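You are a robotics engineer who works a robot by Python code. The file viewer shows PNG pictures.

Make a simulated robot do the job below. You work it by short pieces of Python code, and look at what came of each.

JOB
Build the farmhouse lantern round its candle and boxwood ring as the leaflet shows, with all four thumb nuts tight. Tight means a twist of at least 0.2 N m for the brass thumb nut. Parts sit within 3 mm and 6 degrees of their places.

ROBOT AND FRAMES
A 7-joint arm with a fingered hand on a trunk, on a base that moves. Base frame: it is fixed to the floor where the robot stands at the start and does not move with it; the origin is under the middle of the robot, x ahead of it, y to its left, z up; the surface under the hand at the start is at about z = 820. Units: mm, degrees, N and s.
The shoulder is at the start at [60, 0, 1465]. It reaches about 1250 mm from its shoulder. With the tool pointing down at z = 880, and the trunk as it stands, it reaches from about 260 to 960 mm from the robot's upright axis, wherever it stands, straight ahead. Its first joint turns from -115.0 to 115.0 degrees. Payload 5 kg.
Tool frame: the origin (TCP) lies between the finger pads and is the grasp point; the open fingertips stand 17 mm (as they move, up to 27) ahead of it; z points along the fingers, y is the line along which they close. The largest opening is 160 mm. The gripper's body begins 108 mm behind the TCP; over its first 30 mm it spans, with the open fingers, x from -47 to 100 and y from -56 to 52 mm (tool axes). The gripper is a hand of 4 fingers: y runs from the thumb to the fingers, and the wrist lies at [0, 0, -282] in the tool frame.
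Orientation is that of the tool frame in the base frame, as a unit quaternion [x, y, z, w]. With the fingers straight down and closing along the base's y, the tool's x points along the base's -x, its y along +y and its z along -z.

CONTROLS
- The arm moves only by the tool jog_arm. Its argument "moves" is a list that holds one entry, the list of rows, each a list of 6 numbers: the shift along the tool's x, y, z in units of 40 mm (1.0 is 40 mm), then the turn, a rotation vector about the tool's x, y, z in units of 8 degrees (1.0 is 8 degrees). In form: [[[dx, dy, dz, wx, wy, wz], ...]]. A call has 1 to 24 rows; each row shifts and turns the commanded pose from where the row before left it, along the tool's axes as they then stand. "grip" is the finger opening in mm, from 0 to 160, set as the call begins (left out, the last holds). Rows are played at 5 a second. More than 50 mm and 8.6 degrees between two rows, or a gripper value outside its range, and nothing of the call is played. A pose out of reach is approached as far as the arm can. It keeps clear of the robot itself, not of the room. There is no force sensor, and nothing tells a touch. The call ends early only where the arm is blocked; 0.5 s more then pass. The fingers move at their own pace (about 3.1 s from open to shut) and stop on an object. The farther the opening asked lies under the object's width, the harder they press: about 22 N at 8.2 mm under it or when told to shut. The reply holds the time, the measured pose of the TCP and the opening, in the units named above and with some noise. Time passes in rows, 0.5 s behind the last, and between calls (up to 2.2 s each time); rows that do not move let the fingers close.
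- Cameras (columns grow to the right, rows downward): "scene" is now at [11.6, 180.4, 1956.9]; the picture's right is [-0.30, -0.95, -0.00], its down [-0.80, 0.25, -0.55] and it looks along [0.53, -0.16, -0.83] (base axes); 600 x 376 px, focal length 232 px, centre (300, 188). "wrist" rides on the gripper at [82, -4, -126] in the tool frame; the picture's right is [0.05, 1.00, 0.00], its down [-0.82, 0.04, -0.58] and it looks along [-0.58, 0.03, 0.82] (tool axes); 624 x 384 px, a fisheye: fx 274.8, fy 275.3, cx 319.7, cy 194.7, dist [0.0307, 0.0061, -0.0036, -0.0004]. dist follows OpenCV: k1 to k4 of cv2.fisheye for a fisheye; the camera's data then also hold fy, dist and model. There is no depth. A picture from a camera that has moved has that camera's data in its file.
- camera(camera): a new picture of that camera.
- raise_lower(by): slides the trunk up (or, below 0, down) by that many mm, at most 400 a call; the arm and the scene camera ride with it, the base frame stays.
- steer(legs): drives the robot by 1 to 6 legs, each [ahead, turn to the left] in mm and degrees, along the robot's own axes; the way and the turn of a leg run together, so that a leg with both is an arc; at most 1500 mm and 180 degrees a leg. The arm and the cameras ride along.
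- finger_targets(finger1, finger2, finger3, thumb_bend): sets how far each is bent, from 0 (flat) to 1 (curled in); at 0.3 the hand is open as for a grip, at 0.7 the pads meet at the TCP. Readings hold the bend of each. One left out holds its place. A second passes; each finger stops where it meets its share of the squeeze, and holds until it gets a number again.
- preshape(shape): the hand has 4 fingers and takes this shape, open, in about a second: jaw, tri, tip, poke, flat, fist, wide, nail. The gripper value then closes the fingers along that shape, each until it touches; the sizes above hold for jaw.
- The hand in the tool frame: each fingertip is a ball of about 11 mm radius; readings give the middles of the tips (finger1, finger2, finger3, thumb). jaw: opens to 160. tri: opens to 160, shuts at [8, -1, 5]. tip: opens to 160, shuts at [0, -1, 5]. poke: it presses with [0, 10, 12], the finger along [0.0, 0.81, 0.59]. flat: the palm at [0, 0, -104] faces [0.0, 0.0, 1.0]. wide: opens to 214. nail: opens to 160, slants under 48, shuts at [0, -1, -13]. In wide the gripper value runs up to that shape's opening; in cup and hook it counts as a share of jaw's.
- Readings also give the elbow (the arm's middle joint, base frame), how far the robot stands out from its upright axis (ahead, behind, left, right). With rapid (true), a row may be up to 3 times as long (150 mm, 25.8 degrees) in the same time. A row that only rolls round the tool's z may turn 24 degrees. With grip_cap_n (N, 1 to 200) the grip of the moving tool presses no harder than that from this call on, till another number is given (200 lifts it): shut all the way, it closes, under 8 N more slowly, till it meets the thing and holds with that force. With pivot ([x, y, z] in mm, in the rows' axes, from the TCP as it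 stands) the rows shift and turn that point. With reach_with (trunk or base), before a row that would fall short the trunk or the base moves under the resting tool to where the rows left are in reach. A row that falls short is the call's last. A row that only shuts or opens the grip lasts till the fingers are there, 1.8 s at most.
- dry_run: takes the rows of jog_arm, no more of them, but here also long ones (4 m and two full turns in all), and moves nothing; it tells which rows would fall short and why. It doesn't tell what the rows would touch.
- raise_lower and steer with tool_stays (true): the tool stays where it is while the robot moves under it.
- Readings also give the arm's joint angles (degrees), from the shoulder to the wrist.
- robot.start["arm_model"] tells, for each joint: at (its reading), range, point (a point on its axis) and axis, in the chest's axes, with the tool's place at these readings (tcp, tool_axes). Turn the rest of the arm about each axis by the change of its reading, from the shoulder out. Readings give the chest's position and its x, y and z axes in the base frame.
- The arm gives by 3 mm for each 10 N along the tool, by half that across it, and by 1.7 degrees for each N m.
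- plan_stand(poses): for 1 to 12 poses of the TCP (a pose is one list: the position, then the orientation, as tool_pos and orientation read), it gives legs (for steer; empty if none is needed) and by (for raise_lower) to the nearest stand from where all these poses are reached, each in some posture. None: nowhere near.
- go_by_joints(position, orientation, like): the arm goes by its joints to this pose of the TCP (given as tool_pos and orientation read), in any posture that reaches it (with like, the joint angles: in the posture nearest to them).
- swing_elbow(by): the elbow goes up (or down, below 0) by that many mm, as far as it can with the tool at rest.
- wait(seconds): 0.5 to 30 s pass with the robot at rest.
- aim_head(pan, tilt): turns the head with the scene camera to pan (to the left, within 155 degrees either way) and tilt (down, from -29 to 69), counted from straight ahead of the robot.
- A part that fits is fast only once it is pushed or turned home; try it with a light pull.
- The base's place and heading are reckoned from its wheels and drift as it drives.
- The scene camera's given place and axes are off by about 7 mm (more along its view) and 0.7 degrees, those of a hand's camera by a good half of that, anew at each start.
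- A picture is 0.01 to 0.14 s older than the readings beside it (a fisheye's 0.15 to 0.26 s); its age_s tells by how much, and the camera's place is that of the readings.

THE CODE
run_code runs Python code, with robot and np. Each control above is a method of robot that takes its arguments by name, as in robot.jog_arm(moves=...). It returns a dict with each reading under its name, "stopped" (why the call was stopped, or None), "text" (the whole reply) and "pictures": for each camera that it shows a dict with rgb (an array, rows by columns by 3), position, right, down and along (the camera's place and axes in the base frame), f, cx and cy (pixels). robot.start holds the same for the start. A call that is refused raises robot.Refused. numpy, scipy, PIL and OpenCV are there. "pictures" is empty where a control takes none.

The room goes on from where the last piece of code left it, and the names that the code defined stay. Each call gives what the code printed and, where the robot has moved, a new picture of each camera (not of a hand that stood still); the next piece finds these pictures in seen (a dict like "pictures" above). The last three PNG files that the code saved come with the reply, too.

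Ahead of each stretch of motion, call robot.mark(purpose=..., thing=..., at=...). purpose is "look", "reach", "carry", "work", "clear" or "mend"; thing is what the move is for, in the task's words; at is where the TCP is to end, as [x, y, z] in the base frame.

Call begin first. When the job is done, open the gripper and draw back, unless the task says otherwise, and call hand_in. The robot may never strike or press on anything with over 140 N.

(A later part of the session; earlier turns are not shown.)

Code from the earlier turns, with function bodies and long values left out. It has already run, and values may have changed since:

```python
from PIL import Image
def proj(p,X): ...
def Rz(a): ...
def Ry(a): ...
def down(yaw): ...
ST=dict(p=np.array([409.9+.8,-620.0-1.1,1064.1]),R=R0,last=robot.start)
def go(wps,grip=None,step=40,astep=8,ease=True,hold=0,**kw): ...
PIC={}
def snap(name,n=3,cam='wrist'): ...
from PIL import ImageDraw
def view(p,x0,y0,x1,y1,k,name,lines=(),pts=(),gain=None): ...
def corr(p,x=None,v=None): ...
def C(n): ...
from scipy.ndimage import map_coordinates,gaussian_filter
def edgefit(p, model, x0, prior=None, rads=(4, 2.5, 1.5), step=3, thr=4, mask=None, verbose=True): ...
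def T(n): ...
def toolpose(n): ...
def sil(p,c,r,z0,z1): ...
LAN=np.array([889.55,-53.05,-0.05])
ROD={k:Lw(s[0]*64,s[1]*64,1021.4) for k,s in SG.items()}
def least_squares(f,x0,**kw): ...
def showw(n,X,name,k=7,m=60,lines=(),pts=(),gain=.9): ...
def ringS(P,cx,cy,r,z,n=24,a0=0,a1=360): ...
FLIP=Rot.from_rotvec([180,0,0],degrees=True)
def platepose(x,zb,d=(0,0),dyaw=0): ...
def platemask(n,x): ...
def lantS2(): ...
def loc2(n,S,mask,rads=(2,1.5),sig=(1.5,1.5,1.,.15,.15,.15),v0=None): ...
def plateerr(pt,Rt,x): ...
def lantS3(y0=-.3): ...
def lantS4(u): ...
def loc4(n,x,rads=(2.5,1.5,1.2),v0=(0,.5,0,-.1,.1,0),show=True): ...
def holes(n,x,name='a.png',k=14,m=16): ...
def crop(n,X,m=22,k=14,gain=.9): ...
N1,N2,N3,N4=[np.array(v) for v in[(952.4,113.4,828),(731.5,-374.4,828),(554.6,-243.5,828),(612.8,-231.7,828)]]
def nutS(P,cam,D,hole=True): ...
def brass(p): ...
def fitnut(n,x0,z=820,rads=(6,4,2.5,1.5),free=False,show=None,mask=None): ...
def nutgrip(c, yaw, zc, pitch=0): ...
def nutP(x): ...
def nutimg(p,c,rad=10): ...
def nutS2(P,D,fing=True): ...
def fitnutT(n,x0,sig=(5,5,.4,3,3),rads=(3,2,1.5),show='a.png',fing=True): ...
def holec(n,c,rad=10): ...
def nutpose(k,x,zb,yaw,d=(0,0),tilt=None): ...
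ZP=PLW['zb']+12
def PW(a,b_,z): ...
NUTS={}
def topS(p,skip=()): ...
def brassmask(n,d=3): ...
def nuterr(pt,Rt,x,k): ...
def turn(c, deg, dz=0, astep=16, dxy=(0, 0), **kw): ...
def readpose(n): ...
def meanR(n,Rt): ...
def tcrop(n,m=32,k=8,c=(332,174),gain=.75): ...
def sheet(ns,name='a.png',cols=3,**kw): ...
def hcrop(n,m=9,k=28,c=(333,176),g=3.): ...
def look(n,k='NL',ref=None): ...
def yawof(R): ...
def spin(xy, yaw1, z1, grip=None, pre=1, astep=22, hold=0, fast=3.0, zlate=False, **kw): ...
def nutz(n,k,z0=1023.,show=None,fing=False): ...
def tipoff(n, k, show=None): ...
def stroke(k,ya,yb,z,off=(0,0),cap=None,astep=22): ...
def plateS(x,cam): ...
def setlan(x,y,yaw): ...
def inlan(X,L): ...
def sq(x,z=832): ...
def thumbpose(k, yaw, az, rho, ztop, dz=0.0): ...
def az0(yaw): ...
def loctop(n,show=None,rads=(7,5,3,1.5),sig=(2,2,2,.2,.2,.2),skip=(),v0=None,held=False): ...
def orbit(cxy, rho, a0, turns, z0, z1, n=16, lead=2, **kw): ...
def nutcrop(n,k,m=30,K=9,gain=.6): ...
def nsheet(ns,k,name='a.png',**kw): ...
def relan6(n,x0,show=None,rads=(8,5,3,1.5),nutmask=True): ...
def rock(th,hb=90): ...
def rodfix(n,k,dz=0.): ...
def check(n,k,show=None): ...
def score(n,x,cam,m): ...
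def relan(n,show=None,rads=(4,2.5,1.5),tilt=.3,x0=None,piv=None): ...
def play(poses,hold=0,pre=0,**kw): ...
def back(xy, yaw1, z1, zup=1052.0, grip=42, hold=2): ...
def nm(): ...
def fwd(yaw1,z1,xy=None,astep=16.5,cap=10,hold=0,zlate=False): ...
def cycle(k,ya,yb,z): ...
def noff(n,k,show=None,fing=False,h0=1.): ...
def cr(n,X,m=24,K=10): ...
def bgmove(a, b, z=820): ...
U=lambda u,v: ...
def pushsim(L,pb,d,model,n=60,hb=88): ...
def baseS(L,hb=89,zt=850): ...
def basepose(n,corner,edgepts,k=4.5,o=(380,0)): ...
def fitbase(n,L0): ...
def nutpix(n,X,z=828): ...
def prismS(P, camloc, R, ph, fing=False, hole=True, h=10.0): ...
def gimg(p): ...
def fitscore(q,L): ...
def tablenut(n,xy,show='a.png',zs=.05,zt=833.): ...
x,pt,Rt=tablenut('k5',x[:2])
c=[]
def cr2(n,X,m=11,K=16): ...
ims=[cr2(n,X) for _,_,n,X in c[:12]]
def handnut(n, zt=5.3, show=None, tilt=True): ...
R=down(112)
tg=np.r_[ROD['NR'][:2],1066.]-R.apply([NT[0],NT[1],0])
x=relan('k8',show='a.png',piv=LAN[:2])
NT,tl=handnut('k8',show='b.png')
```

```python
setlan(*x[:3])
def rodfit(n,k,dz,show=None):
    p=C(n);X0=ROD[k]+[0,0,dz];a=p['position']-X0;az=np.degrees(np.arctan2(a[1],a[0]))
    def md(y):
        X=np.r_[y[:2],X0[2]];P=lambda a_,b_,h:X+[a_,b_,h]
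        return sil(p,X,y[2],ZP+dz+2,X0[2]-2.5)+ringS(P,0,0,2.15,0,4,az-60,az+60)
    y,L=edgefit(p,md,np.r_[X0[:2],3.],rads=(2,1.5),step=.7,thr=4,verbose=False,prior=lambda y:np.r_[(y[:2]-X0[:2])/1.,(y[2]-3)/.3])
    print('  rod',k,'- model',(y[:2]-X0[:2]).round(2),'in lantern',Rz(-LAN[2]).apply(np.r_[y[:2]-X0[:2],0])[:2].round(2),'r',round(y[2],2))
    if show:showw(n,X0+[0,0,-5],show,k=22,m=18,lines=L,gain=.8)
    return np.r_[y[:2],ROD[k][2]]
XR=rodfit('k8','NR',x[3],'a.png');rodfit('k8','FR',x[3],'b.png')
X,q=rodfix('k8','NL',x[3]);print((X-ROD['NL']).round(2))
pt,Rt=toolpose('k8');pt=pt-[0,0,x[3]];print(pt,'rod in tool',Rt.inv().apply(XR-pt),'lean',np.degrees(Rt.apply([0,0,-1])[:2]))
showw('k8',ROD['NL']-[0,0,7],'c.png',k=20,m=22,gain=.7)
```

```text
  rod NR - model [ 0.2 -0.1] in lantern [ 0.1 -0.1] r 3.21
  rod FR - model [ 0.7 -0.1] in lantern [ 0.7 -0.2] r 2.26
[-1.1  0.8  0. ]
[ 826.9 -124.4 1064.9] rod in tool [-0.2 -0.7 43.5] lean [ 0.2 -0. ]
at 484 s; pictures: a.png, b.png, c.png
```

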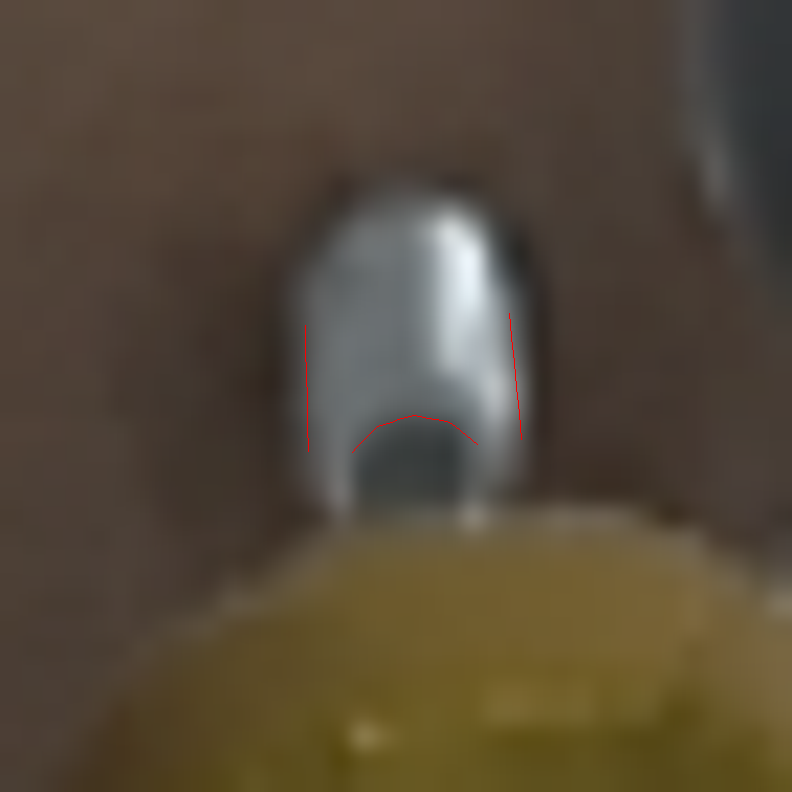

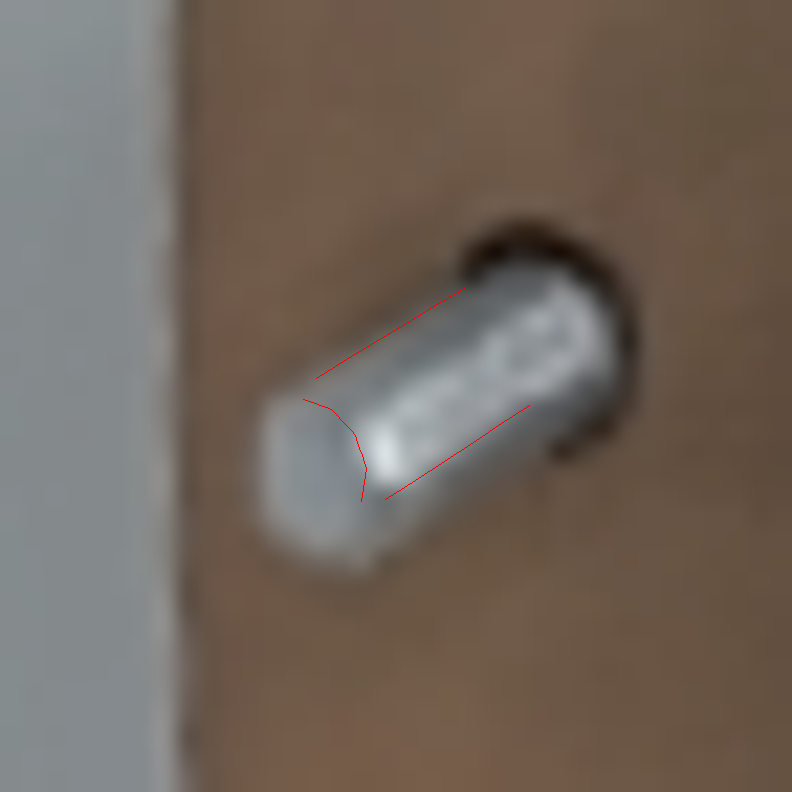

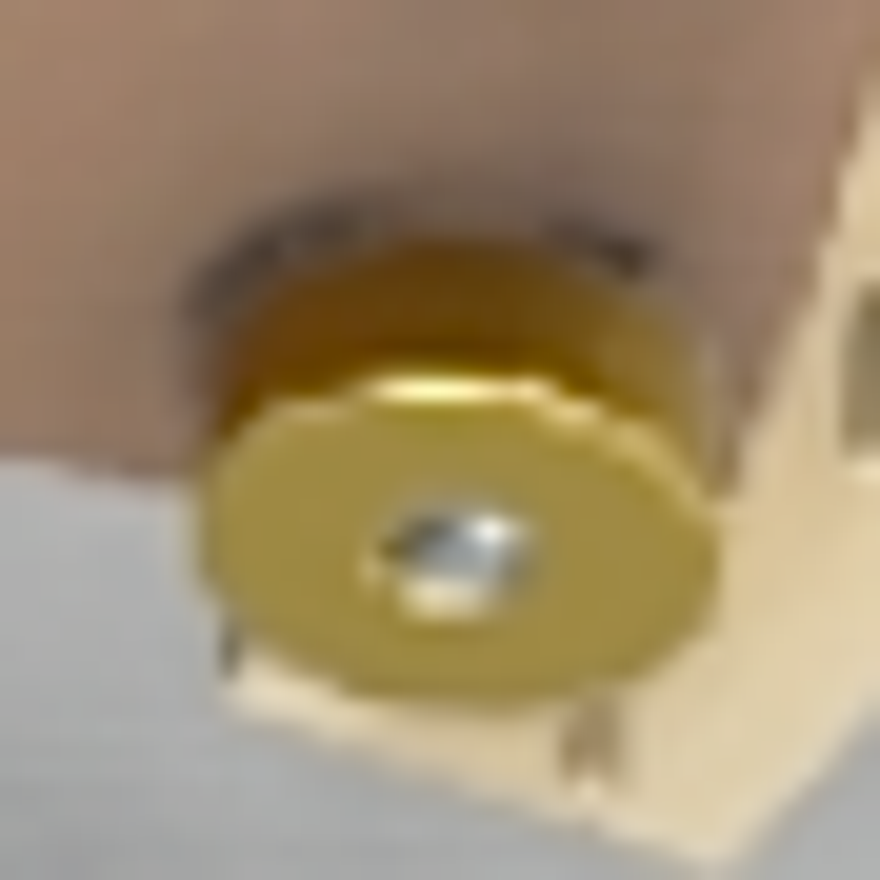

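```python
def aim(n,k,doff,NTb=(.3,0),zt=5.3):
    snap(n,n=5);x=relan(n,piv=LAN[:2]);setlan(*x[:3]);pt,Rt=toolpose(n);pt=pt-[0,0,x[3]];NT,tl=handnut(n,zt=zt)
    und=NT+np.r_[NTb,12.5]+[np.tan(np.radians(tl))*12.5*0,0,0];e=ROD[k]+np.r_[doff,0]-(pt+Rt.apply(und))
    print('  hand',pt.round(2).tolist(),'rod tip - nut underside: world',e.round(2).tolist(),'tool',Rt.inv().apply(e).round(2).tolist(),'cmd-act',(ST['p']-pt).round(2).tolist());return e,pt,Rt
DO={'NR':(XR-ROD['NR'])[:2]}
e=XR-(pt+Rt.apply([.3,1.05,17.8]));print(e)
tg=np.r_[ST['p'][:2]+e[:2],1043.8]
robot.mark(purpose='carry',thing='brass thumb nut',at=[float(v) for v in np.r_[tg[:2],1029]])
go([(tg,None)],step=7,hold=2)
e,pt,Rt=aim('k9','NR',DO['NR']);sheet(['k8','k9'],cols=2,m=34,c=(330,176))
```

```text
[  1.3   1.1 -25.7]
t 485.3 pos [827.9, -121.3, 1041.4] err [-0.9  2.6 -2.4] rot err [-0.1  0.1 -0.6] w 18.6 q [39.0, 60.1, 36.3, 106.2, -61.2, 36.0, -164.5] stop None
fit [879.94, -50.14, 8.72, -0.11, -0.04, -0.06] sd [0.06, 0.04, 0.04, 0.07, 0.06, 0.1] n 330 med 0.07
  k9 nut top in tool [0.08, 1.01, 5.3] phase 23.3 tilt 2.4
  hand [827.63, -121.92, 1042.68] rod tip - nut underside: world [-0.2, -0.57, -3.48] tool [0.46, 0.39, 3.48] cmd-act [1.15, -1.95, 1.12]
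at 485 s; pictures: scene, wrist, a.png
```

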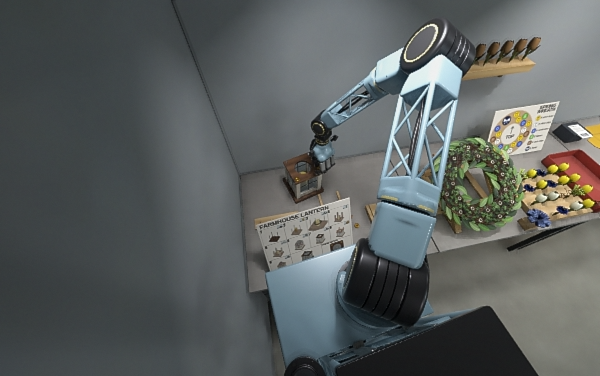

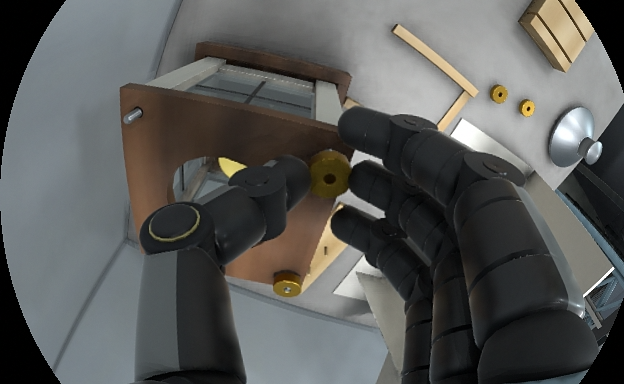

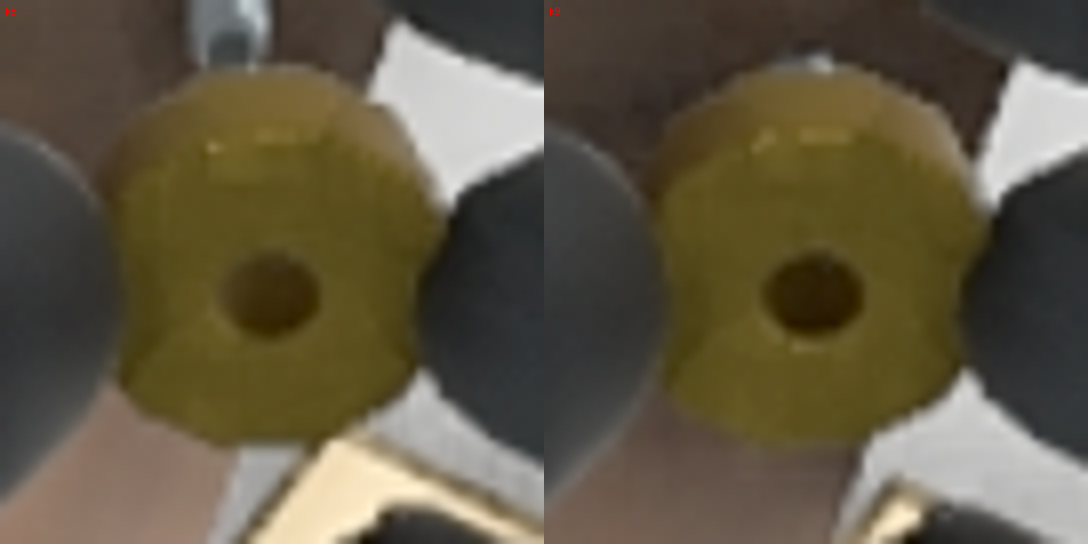

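```python
tg=ST['p']+[e[0]*.6,e[1]*.6,-7.5]
go([(tg,None)],step=2.5,hold=1)
e,pt,Rt=aim('k10','NR',DO['NR']);sheet(['k9','k10'],cols=2,m=34,c=(330,176))
```

```text
t 486.8 pos [826.7, -121.4, 1035.5] err [-2.   2.8 -0.8] rot err [-0.  -0.  -0.7] w 18.7 q [38.7, 60.7, 35.7, 106.1, -61.7, 35.4, -164.1] stop None
fit [880.54, -49.89, 8.68, -0.93, -0.0, -0.04] sd [0.06, 0.04, 0.04, 0.06, 0.05, 0.08] n 347 med 0.06
  k10 nut top in tool [0.27, 0.99, 5.3] phase 12.6 tilt 2.3
  hand [826.93, -122.26, 1035.0] rod tip - nut underside: world [0.95, 0.18, 4.2] tool [0.16, -0.94, -4.2] cmd-act [1.72, -1.95, 1.3]
at 487 s; pictures: scene, wrist, a.png
```

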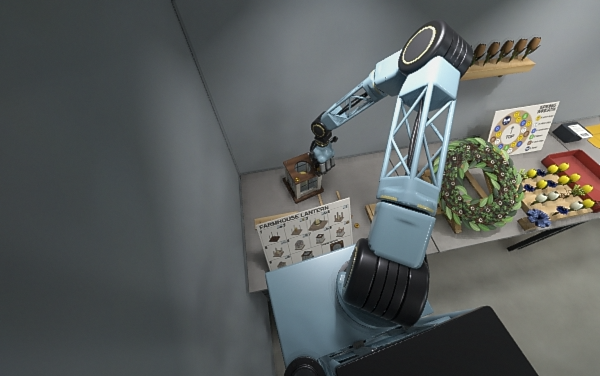

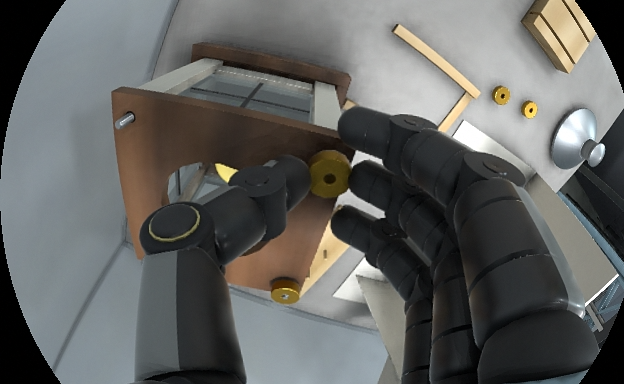

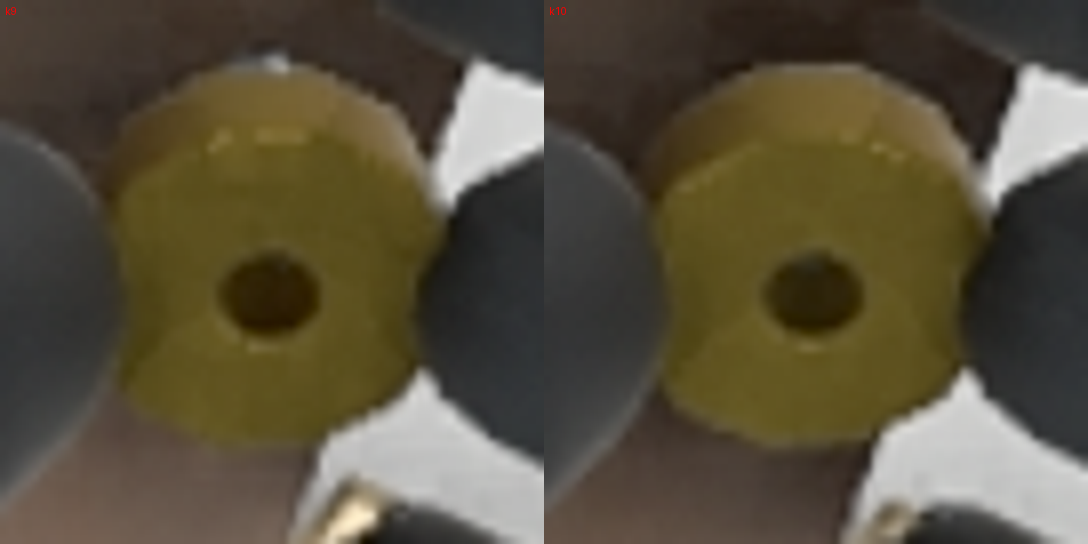

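```python
tg=ST['p']+[.5,0,-7.3]
go([(tg,None)],step=2.5,hold=1)
e,pt,Rt=aim('k11','NR',DO['NR']);sheet(['k10','k11'],cols=2,m=34,c=(330,176));tipoff('k11','NR')
```

```text
t 487.9 pos [828.4, -122.8, 1027.8] err [-0.8  1.4 -1.2] rot err [-0.  -0.  -0.7] w 19.2 q [38.4, 61.3, 35.3, 105.6, -62.0, 35.2, -163.9] stop None
fit [880.34, -48.59, 8.74, -0.78, -0.05, -0.11] sd [0.06, 0.04, 0.04, 0.06, 0.05, 0.08] n 351 med 0.07
  k11 nut top in tool [0.04, 1.12, 5.3] phase 6.6 tilt -0.2
  hand [827.63, -121.11, 1029.4] rod tip - nut underside: world [0.32, 0.15, 9.8] tool [-0.04, -0.33, -9.8] cmd-act [1.53, -3.11, -0.4]
  tip-hole px [-0.1 -2.2] hole rows (np.float64(10.625), np.float64(20.75)) tip rows (np.float64(10.625), np.float64(16.125))
at 488 s; pictures: scene, wrist, a.png
```

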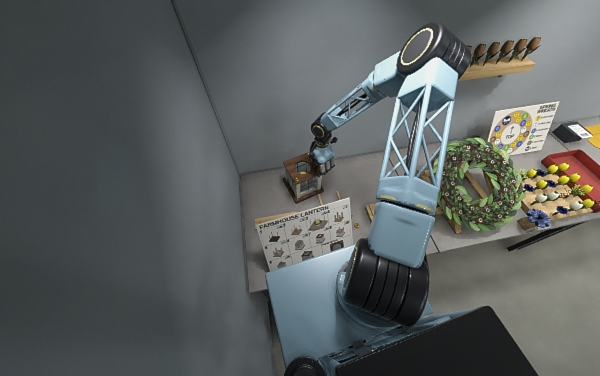

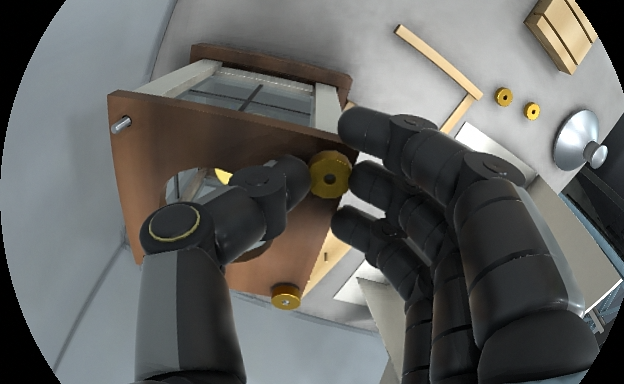

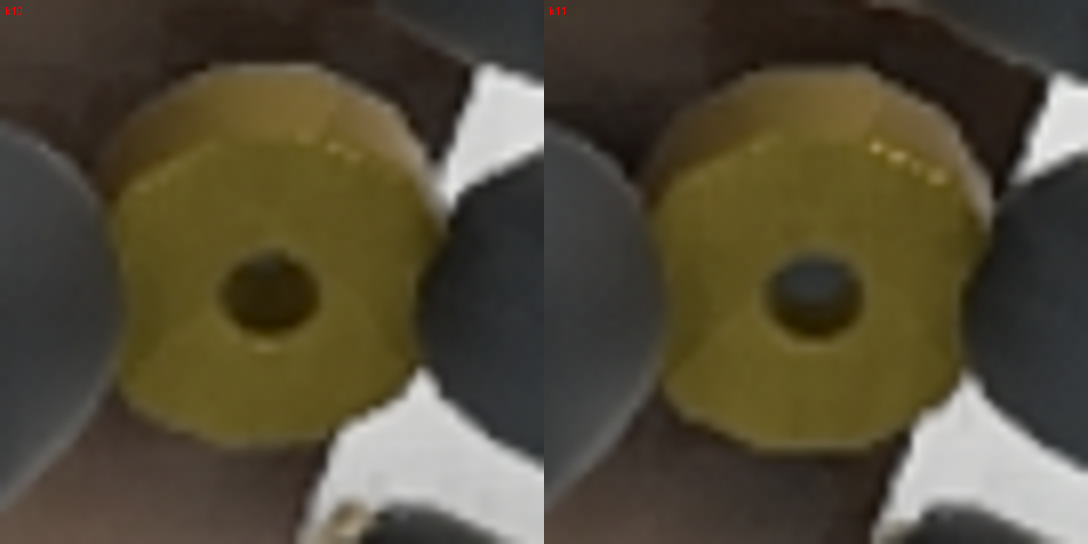

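```python
NUTS['NR']=1012.
c=ST['p'][:2]+ST['R'].apply([.3,.9,0])[:2]
robot.mark(purpose='work',thing='brass thumb nut',at=[float(v) for v in np.r_[c,1028.7]])
r=turn(c,-357,dz=-.3,astep=16);ST['yaw']=112-357.;print(r['elbow'],r['fingertips'])
assert r['gripper_width']>12
back(c+[0,.4],112,1029.3)
n=nm();pt,Rt,X,x=check(n,'NR');noff(n,'NR',show='a.png',h0=-1)
```

```text
t 493.2 pos [828.3, -123.1, 1027.3] err [-0.8  1.1 -1.4] rot err [-0.1  0.1 -0.6] w 17.6 q [-14.7, 60.5, -33.6, 105.7, 59.9, 33.8, 97.0] stop None
[652.5, 88.7, 1680.6] [[30.4, 12.9, 3.3], [0.0, 21.1, 6.2], [-29.9, 14.3, 5.0], [-0.4, -21.5, 3.4]]
t 499.1 pos [828.2, -123.2, 1027.1] err [-0.2  1.2 -2.2] rot err [-0.3 -0.1 -0.4] w 41.7 q [38.1, 61.0, 34.9, 105.8, -61.9, 34.9, -164.2] stop None
  elbow [582.1, -261.1, 1672.2] tips [[30.6, 31.4, 6.0], [0.9, 32.4, 6.6], [-30.0, 31.1, 5.5], [-0.5, -32.5, 4.4]]
fit [880.36, -50.41, 8.71, -0.65, -0.05, -0.13] sd [0.05, 0.04, 0.04, 0.06, 0.05, 0.08] n 381 med 0.07
  lantern [880.4 -50.4   8.7] change [ 0.  -1.8 -0. ]
  hand z 1028.77 (cmd 1029.30) rod in tool [-0.4  0.5  7.4] rod-model [-0.1  0.1] contrast 40
  tip-hole px [-0.1 -1.2] hole rows (np.float64(9.875), np.float64(19.875)) tip rows (np.float64(10.25), np.float64(16.75))
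  m31 tip over nut -2.06  R 13.05  phase(world) 19.0  (lantern) 10.3  side 0.12
at 499 s; pictures: scene, wrist, a.png
```

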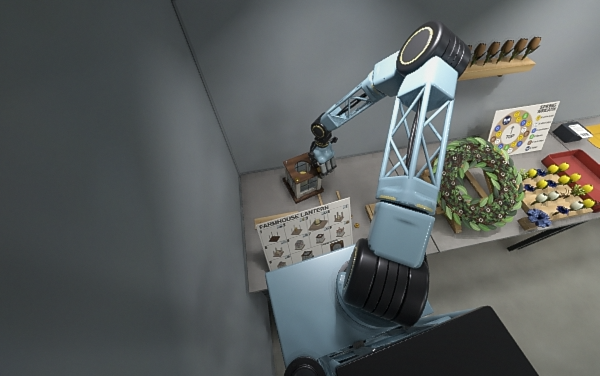

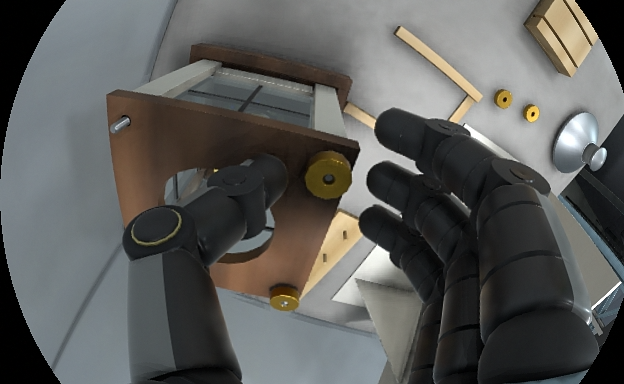

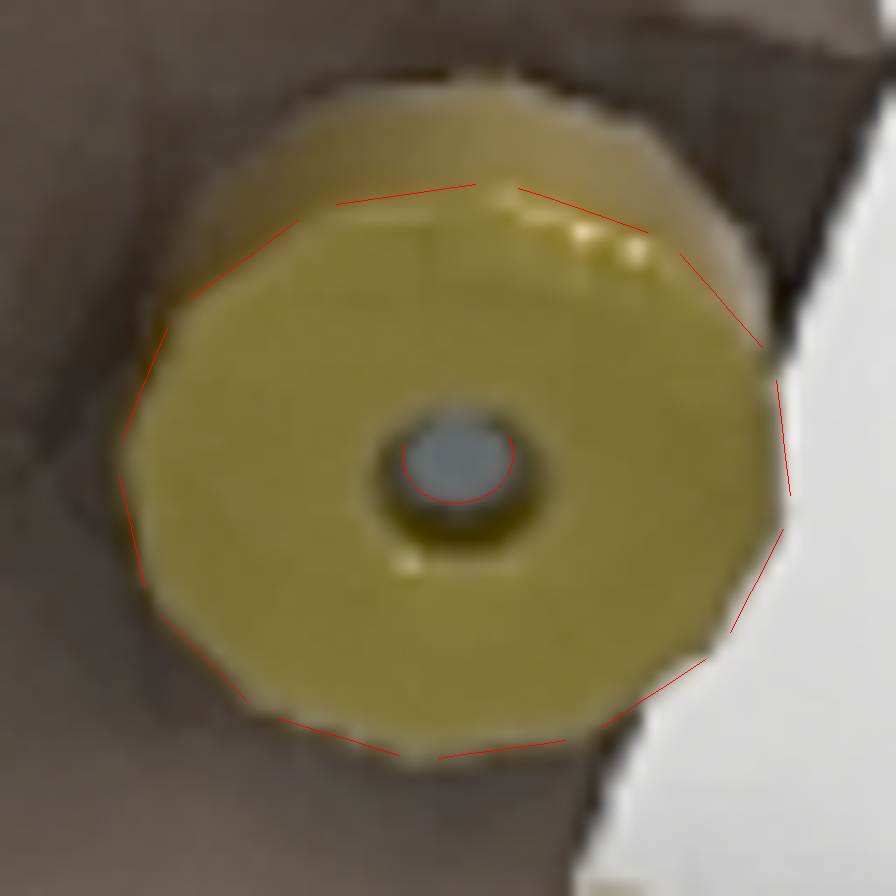

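```python
ns=[n]
for i in range(2):
    n=cycle('NR',112,-245,1028.8)
    if n is None:break
    ns.append(n);noff(n,'NR',h0=0)
nsheet(ns,'NR',m=30)
```

```text
t 505.1 pos [829.8, -122.8, 1028.6] err [ 1.4  1.6 -0.2] rot err [-0.1  0.1 -0.5] w 15.1 q [-15.0, 60.5, -33.8, 105.6, 59.9, 34.0, 97.1] stop None
  elbow [654.6, 90.4, 1680.8] tips [[30.2, 13.0, 5.6], [0.0, 22.4, 7.1], [-30.5, 12.9, 5.5], [-0.4, -20.0, 4.9]]
t 511.1 pos [829.0, -122.8, 1027.1] err [ 0.6  1.6 -1.7] rot err [-0.1  0.2 -0.6] w 42.7 q [38.2, 61.2, 35.1, 105.6, -61.6, 35.1, -164.4] stop None
  elbow [585.4, -261.9, 1677.0] tips [[30.4, 31.0, 6.1], [-0.2, 31.3, 6.4], [-30.2, 31.0, 5.5], [0.4, -34.0, 3.4]]
fit [880.63, -50.57, 8.78, -0.55, -0.04, -0.07] sd [0.05, 0.04, 0.04, 0.05, 0.05, 0.08] n 377 med 0.07
  lantern [880.6 -50.6   8.8] change [ 0.3 -0.2  0.1]
  hand z 1027.42 (cmd 1028.80) rod in tool [-0.4  1.4  6. ] rod-model [-0.1 -0.2] contrast 75
  tip-hole px [-0.2 -0.2] hole rows (np.float64(9.0), np.float64(18.625)) tip rows (np.float64(10.5), np.float64(16.5))
  m32 tip over nut -1.24  R 13.00  phase(world) 22.0  (lantern) 13.2  side 0.16
t 517.1 pos [829.3, -122.3, 1027.6] err [ 0.9  2.1 -1.2] rot err [ 0.   0.3 -0.8] w 16.9 q [-15.2, 60.7, -34.1, 105.5, 60.2, 34.3, 97.2] stop None
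  elbow [654.2, 93.8, 1676.8] tips [[30.4, 13.5, 4.5], [0.0, 21.6, 6.8], [-29.6, 13.8, 4.9], [0.2, -20.2, 3.0]]
t 523.1 pos [827.6, -123.2, 1025.2] err [-0.8  1.2 -3.6] rot err [-0.2  0.1 -0.5] w 43.3 q [37.6, 60.9, 34.3, 105.6, -61.1, 34.5, -164.5] stop None
  elbow [583.2, -260.1, 1677.3] tips [[29.9, 31.2, 5.6], [0.1, 31.7, 6.9], [-29.4, 30.0, 5.9], [0.4, -33.9, 4.0]]
fit [879.08, -51.28, 8.83, -0.48, 0.07, 0.02] sd [0.05, 0.03, 0.04, 0.05, 0.05, 0.08] n 388 med 0.07
  lantern [879.1 -51.3   8.8] change [-1.6 -0.7  0. ]
  hand z 1027.06 (cmd 1028.80) rod in tool [0.8 1.2 5.7] rod-model [ 0.  -0.3] contrast 80
  tip-hole px [-0.1  0.4] hole rows (np.float64(8.625), np.float64(18.5)) tip rows (np.float64(10.875), np.float64(17.25))
  m33 tip over nut -0.26  R 12.94  phase(world) 24.7  (lantern) 15.9  side 0.10
at 523 s; pictures: scene, wrist, a.png
```

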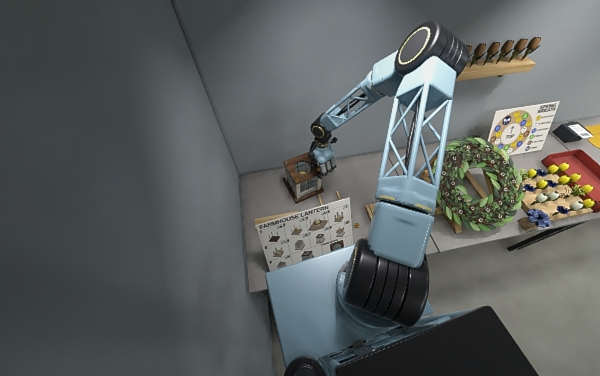

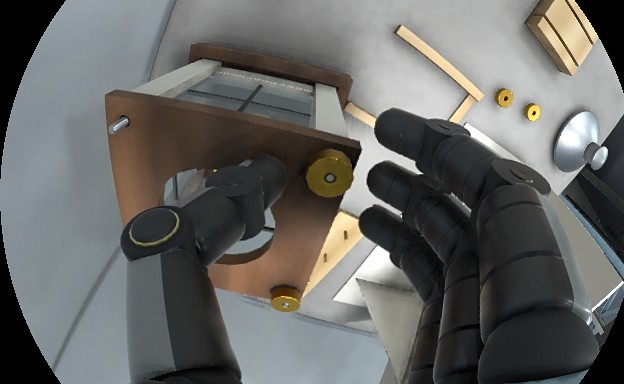

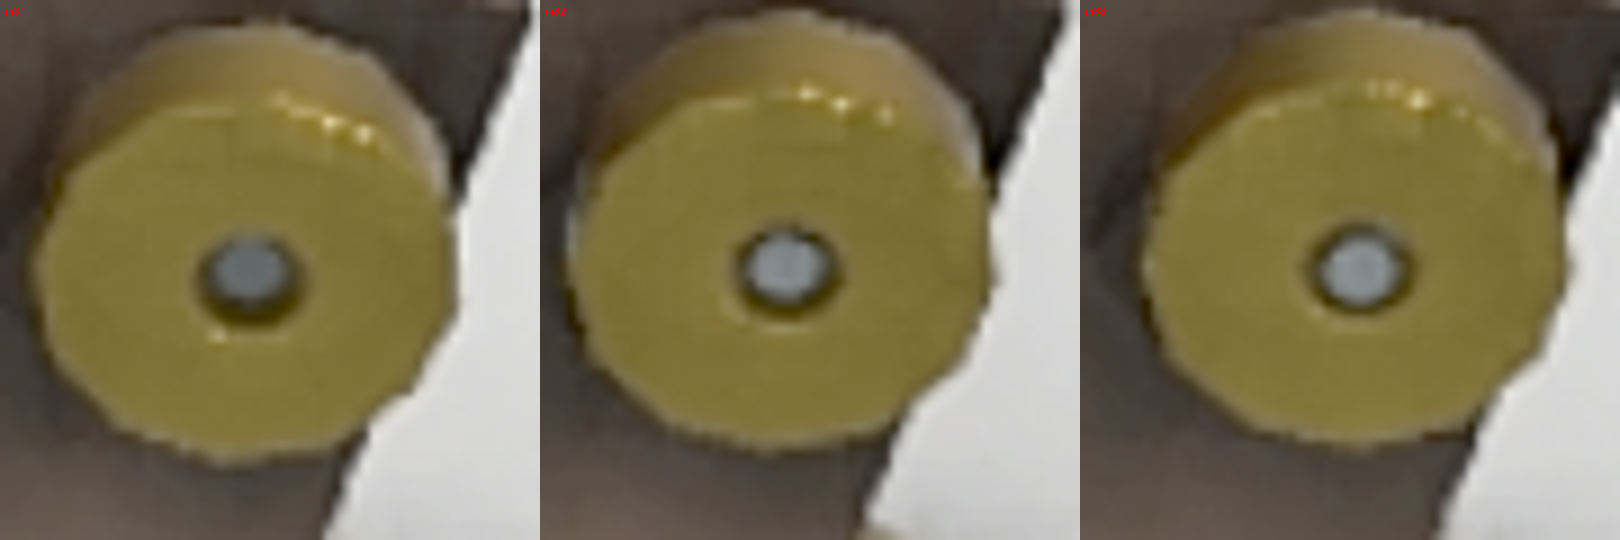

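```python
n=cycle('NR',112,-245,1028.8)
if n:ns.append(n);noff(n,'NR',h0=.5,show='b.png');nsheet(ns[-3:],'NR',m=30)
```

```text
t 529.3 pos [828.1, -121.8, 1027.6] err [-0.3  2.6 -1.2] rot err [-0.   0.2 -0.6] w 14.8 q [-15.3, 60.8, -34.2, 105.6, 60.5, 34.2, 96.7] stop None
  elbow [651.8, 93.3, 1679.7] tips [[29.6, 11.4, 4.8], [0.1, 21.9, 8.5], [-29.3, 11.7, 5.7], [0.7, -19.9, 3.4]]
t 535.4 pos [827.9, -121.7, 1027.5] err [-0.5  2.7 -1.3] rot err [-0.2 -0.  -0.7] w 42.8 q [37.3, 60.7, 33.9, 105.7, -60.5, 34.1, -164.7] stop None
  elbow [583.0, -254.3, 1678.7] tips [[30.8, 31.0, 5.0], [0.5, 31.0, 6.8], [-30.0, 31.6, 5.9], [-0.2, -34.1, 4.2]]
fit [880.37, -50.05, 8.82, -0.24, -0.03, 0.01] sd [0.05, 0.04, 0.04, 0.05, 0.05, 0.08] n 382 med 0.07
  lantern [880.4 -50.    8.8] change [ 1.3  1.2 -0. ]
  hand z 1028.39 (cmd 1028.80) rod in tool [1.8 1.9 7. ] rod-model [-0.  -1.3] contrast 83
  tip-hole px [ 0.6 -0. ] hole rows (np.float64(6.75), np.float64(17.5)) tip rows (np.float64(7.125), np.float64(16.5))
  m34 tip over nut 0.69  R 13.06  phase(world) 4.0  (lantern) 25.1  side 0.07
at 535 s; pictures: scene, wrist, b.png, a.png
```

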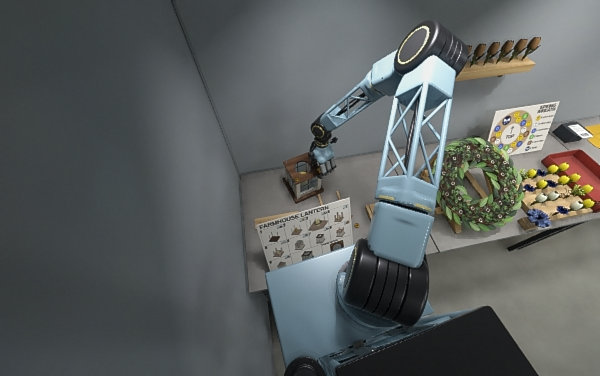

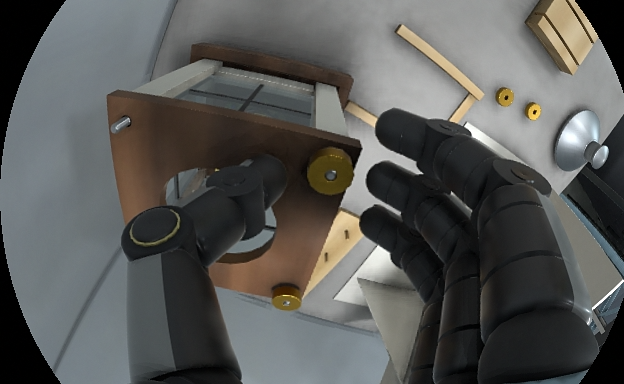

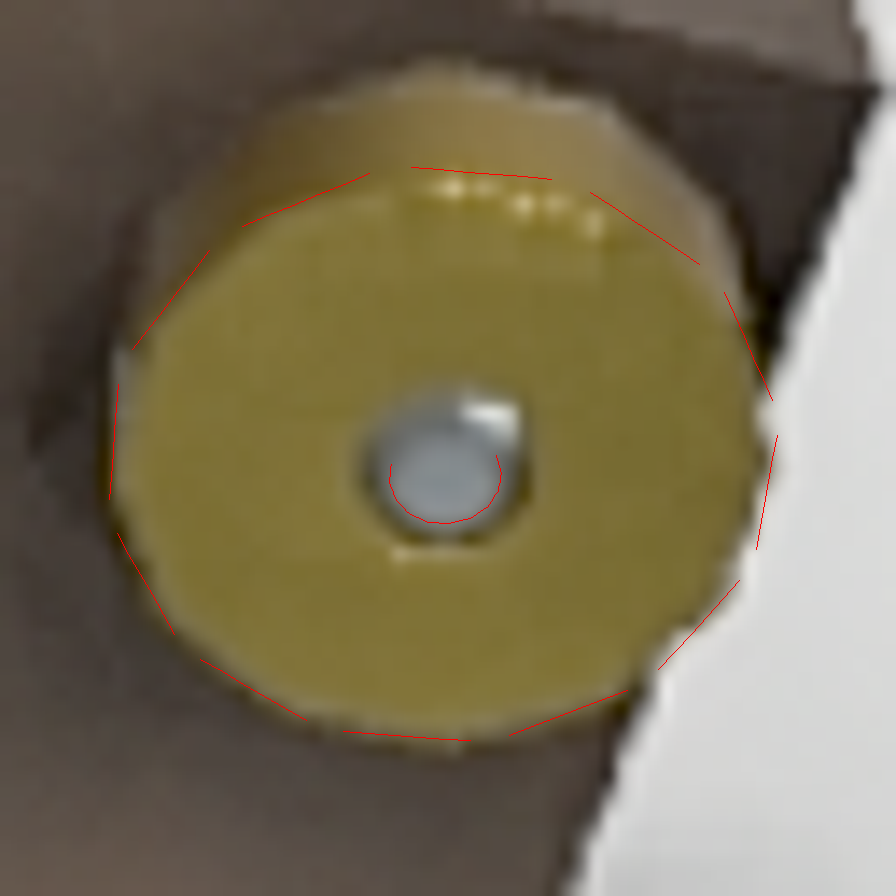

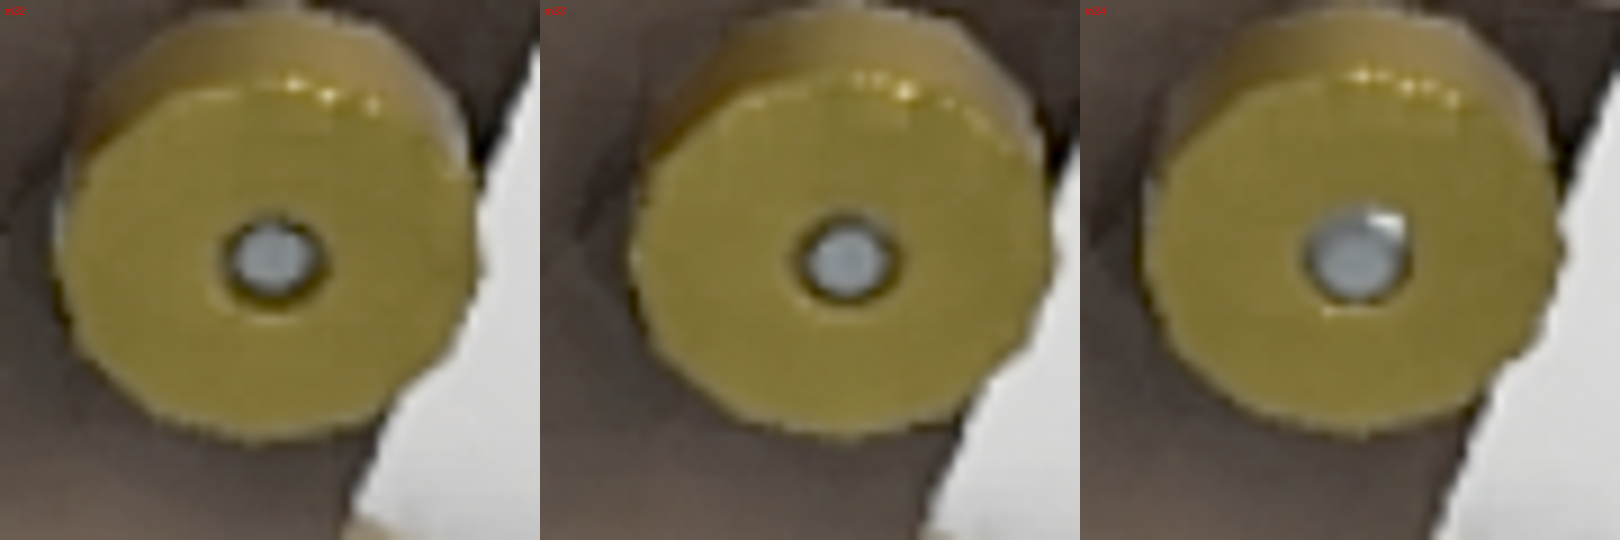

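```python
def phase(n,k,dz=0.,ztop=None,fing=False):
    # angle of the head's corners from the twelfth harmonic of its top outline
    p=C(n);q=gimg(p);G=gaussian_filter(q['rgb'],(.5,.5,0));X,_=rodfix(n,k,dz);c=np.r_[X[:2],(1020.5 if ztop is None else ztop)+dz];a=p['position']-c;az=np.degrees(np.arctan2(a[1],a[0]))
    for it in range(2):
        TH=[];RR=[]
        for t in np.arange(0,360,2.5):
            rel=((t-az+180)%360)-180
            if 65<abs(rel)<100 or (fing and 50<abs(rel)<130):continue
            z=-9.6 if abs(rel)<90 else -.3;rs=np.arange(10.8,15,.1);uv=proj(p,c+np.c_[rs*np.cos(np.radians(t)),rs*np.sin(np.radians(t)),z+0*rs])
            pr=np.array([map_coordinates(G[...,i],[uv[:,1],uv[:,0]],order=3,prefilter=False) for i in range(3)]);g=np.sqrt((np.gradient(pr,axis=1)**2).sum(0));j=np.argmax(g)
            if 0<j<len(rs)-1:w=np.clip(g-.7*g[j],0,None)*(np.abs(np.arange(len(rs))-j)<9);TH.append(t);RR.append((rs*w).sum()/w.sum())
        TH=np.radians(TH);RR=np.array(RR);near=(np.cos(TH-np.radians(az))>0)*1.
        A=np.c_[np.ones_like(TH),near,np.cos(TH),np.sin(TH),np.cos(2*TH),np.sin(2*TH),np.cos(3*TH),np.sin(3*TH),np.cos(12*TH),np.sin(12*TH)]
        s=least_squares(lambda x:A@x-RR,np.linalg.lstsq(A,RR,rcond=None)[0],loss='soft_l1',f_scale=.1).x
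    ph=(np.degrees(np.arctan2(s[-1],s[-2]))/12)%30;print('  %s phase %.1f amp %.2f res %.2f'%(n,ph,np.hypot(s[-1],s[-2]),np.median(np.abs(A@s-RR))));return ph
for m_,zt in(('m31',1023.4),('m32',1022.5),('m33',1021.5),('m34',1020.6)):phase(m_,'NR',ztop=zt)
e=(X-pt)[:2]+ST['R'].apply([0,1,0])[:2];tg=np.r_[ST['p'][:2]+e*.8,1044.]
robot.mark(purpose='reach',thing='brass thumb nut',at=[float(v) for v in tg])
go([(tg,None)],step=8,ease=False)
play([],pre=1,hold=1,grip=0,grip_cap_n=200)
n=nm();snap(n,n=5);x=relan(n);setlan(*x[:3]);pt,Rt=toolpose(n);pt=pt-[0,0,x[3]];print(pt,'rod in tool',Rt.inv().apply(ROD['NR']-pt),ST['p']);sheet([n],cols=1,m=45)
```

```text
m31 phase 19.2 amp 0.12 res 0.05
  m32 phase 22.5 amp 0.12 res 0.06
  m33 phase 25.7 amp 0.15 res 0.06
  m34 phase 25.4 amp 0.11 res 0.07
t 536.2 pos [827.4, -124.6, 1042.1] err [ 0.2 -0.  -1.9] rot err [-0.2 -0.  -0.8] w 42.8 q [38.0, 59.3, 34.7, 106.5, -59.6, 34.8, -165.3] stop None
t 538.8 pos [827.5, -124.4, 1042.1] err [ 0.3  0.2 -1.9] rot err [-0.2 -0.  -0.8] w 0.0 q [38.0, 59.3, 34.7, 106.4, -59.5, 34.8, -165.4] stop None
  elbow [577.8, -258.2, 1691.5] tips [[29.7, -2.2, 2.5], [-0.5, 8.8, 6.7], [-30.3, -1.8, 2.7], [-0.1, -7.3, 2.5]]
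fit [882.01, -50.57, 8.79, -0.76, 0.07, -0.18] sd [0.08, 0.05, 0.04, 0.08, 0.06, 0.09] n 314 med 0.07
[ 828.  -123.6 1042.9] rod in tool [ 0.3 -0.5 21.5] [ 827.2 -124.6 1044. ]
at 539 s; pictures: scene, wrist, a.png
```

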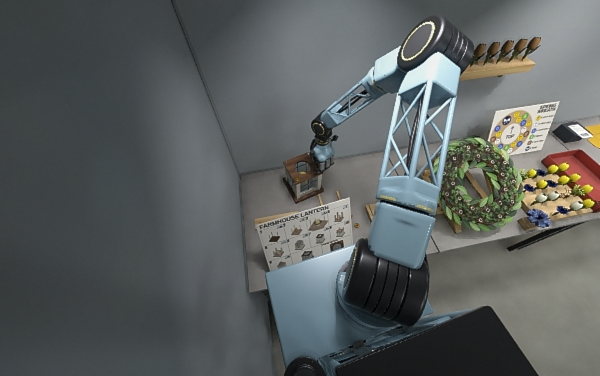

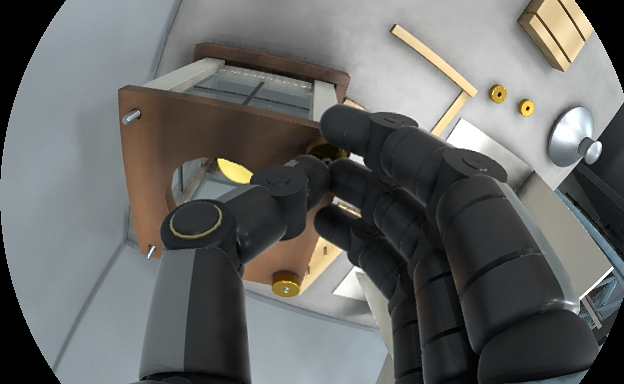

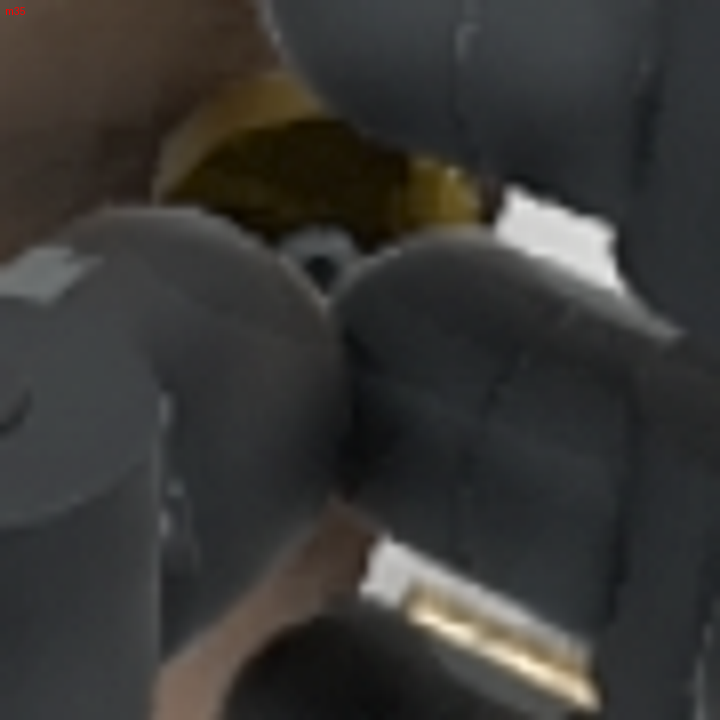

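```python
tg=np.r_[ST['p'][:2],1025.5]
robot.mark(purpose='work',thing='brass thumb nut',at=[float(v) for v in np.r_[tg[:2],1035]])
go([(tg,None)],step=5,hold=1);print(ST['last']['fingertips'])
n=nm();snap(n,n=5);x=relan(n);pt,Rt=toolpose(n);pt=pt-[0,0,x[3]];print(pt,ST['p'],yawof(Rt));sheet([n],cols=1,m=45)
```

```text
t 540.2 pos [826.6, -123.0, 1036.5] err [-0.6  1.6 11. ] rot err [-0.4  0.3 -0.8] w 0.0 q [37.5, 60.0, 34.3, 105.9, -59.7, 34.9, -165.2] stop None
[[29.6, -3.4, 1.9], [0.7, 9.5, 4.7], [-29.8, -3.4, 1.6], [-0.3, -5.8, 1.7]]
fit [879.81, -49.38, 9.0, 0.39, -0.03, -0.1] sd [0.08, 0.05, 0.05, 0.09, 0.06, 0.08] n 315 med 0.09
[ 825.  -122.6 1037.8] [ 827.2 -124.6 1025.5] 111.36648214932112
at 541 s; pictures: scene, wrist, a.png
```

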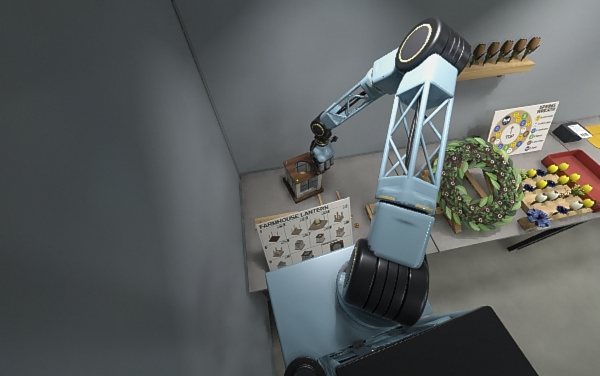

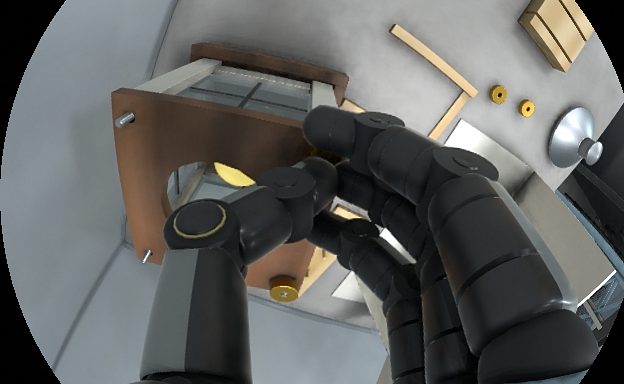

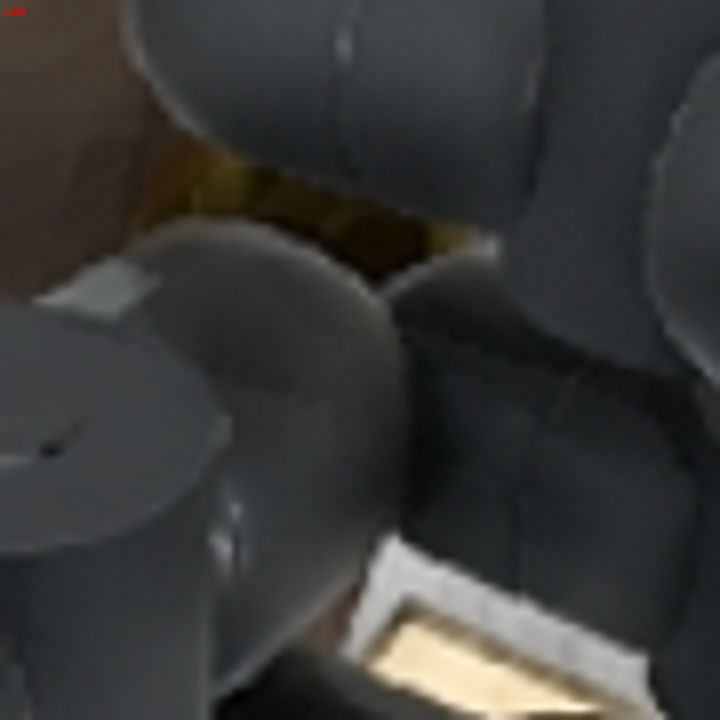

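```python
j0=ST['last']['joint angles'];p0=ST['p'].copy();d=ST['R'].apply([0,-3,0])
r=play([(p0+d*f,down(112-36*f)) for f in(.1,.3,.5,.7,.9,1)],hold=2,rapid=True);ST['yaw']=76.
na=nm();snap(na,n=5);x=relan(na);pt,Rt=toolpose(na);pt=pt-[0,0,x[3]];print(pt,ST['p'],yawof(Rt));sheet([na],cols=1,m=45)
```

```text
t 544.2 pos [827.1, -123.0, 1036.8] err [-2.9  0.5 11.3] rot err [-0.1  0.5 -0.5] w 0.0 q [32.5, 57.6, 27.7, 105.5, -50.8, 30.9, -135.5] stop None
  elbow [594.0, -221.8, 1700.4] tips [[29.6, -3.4, 1.9], [0.1, 10.5, 4.6], [-29.8, -3.4, 1.6], [-0.3, -6.5, 1.0]]
fit [881.76, -49.4, 8.76, -0.32, -0.23, -0.04] sd [0.4, 0.19, 0.08, 0.26, 0.12, 0.14] n 218 med 0.08
[ 828.2 -122.1 1038.3] [ 830.  -123.5 1025.5] 75.38159774751597
at 544 s; pictures: scene, wrist, a.png
```

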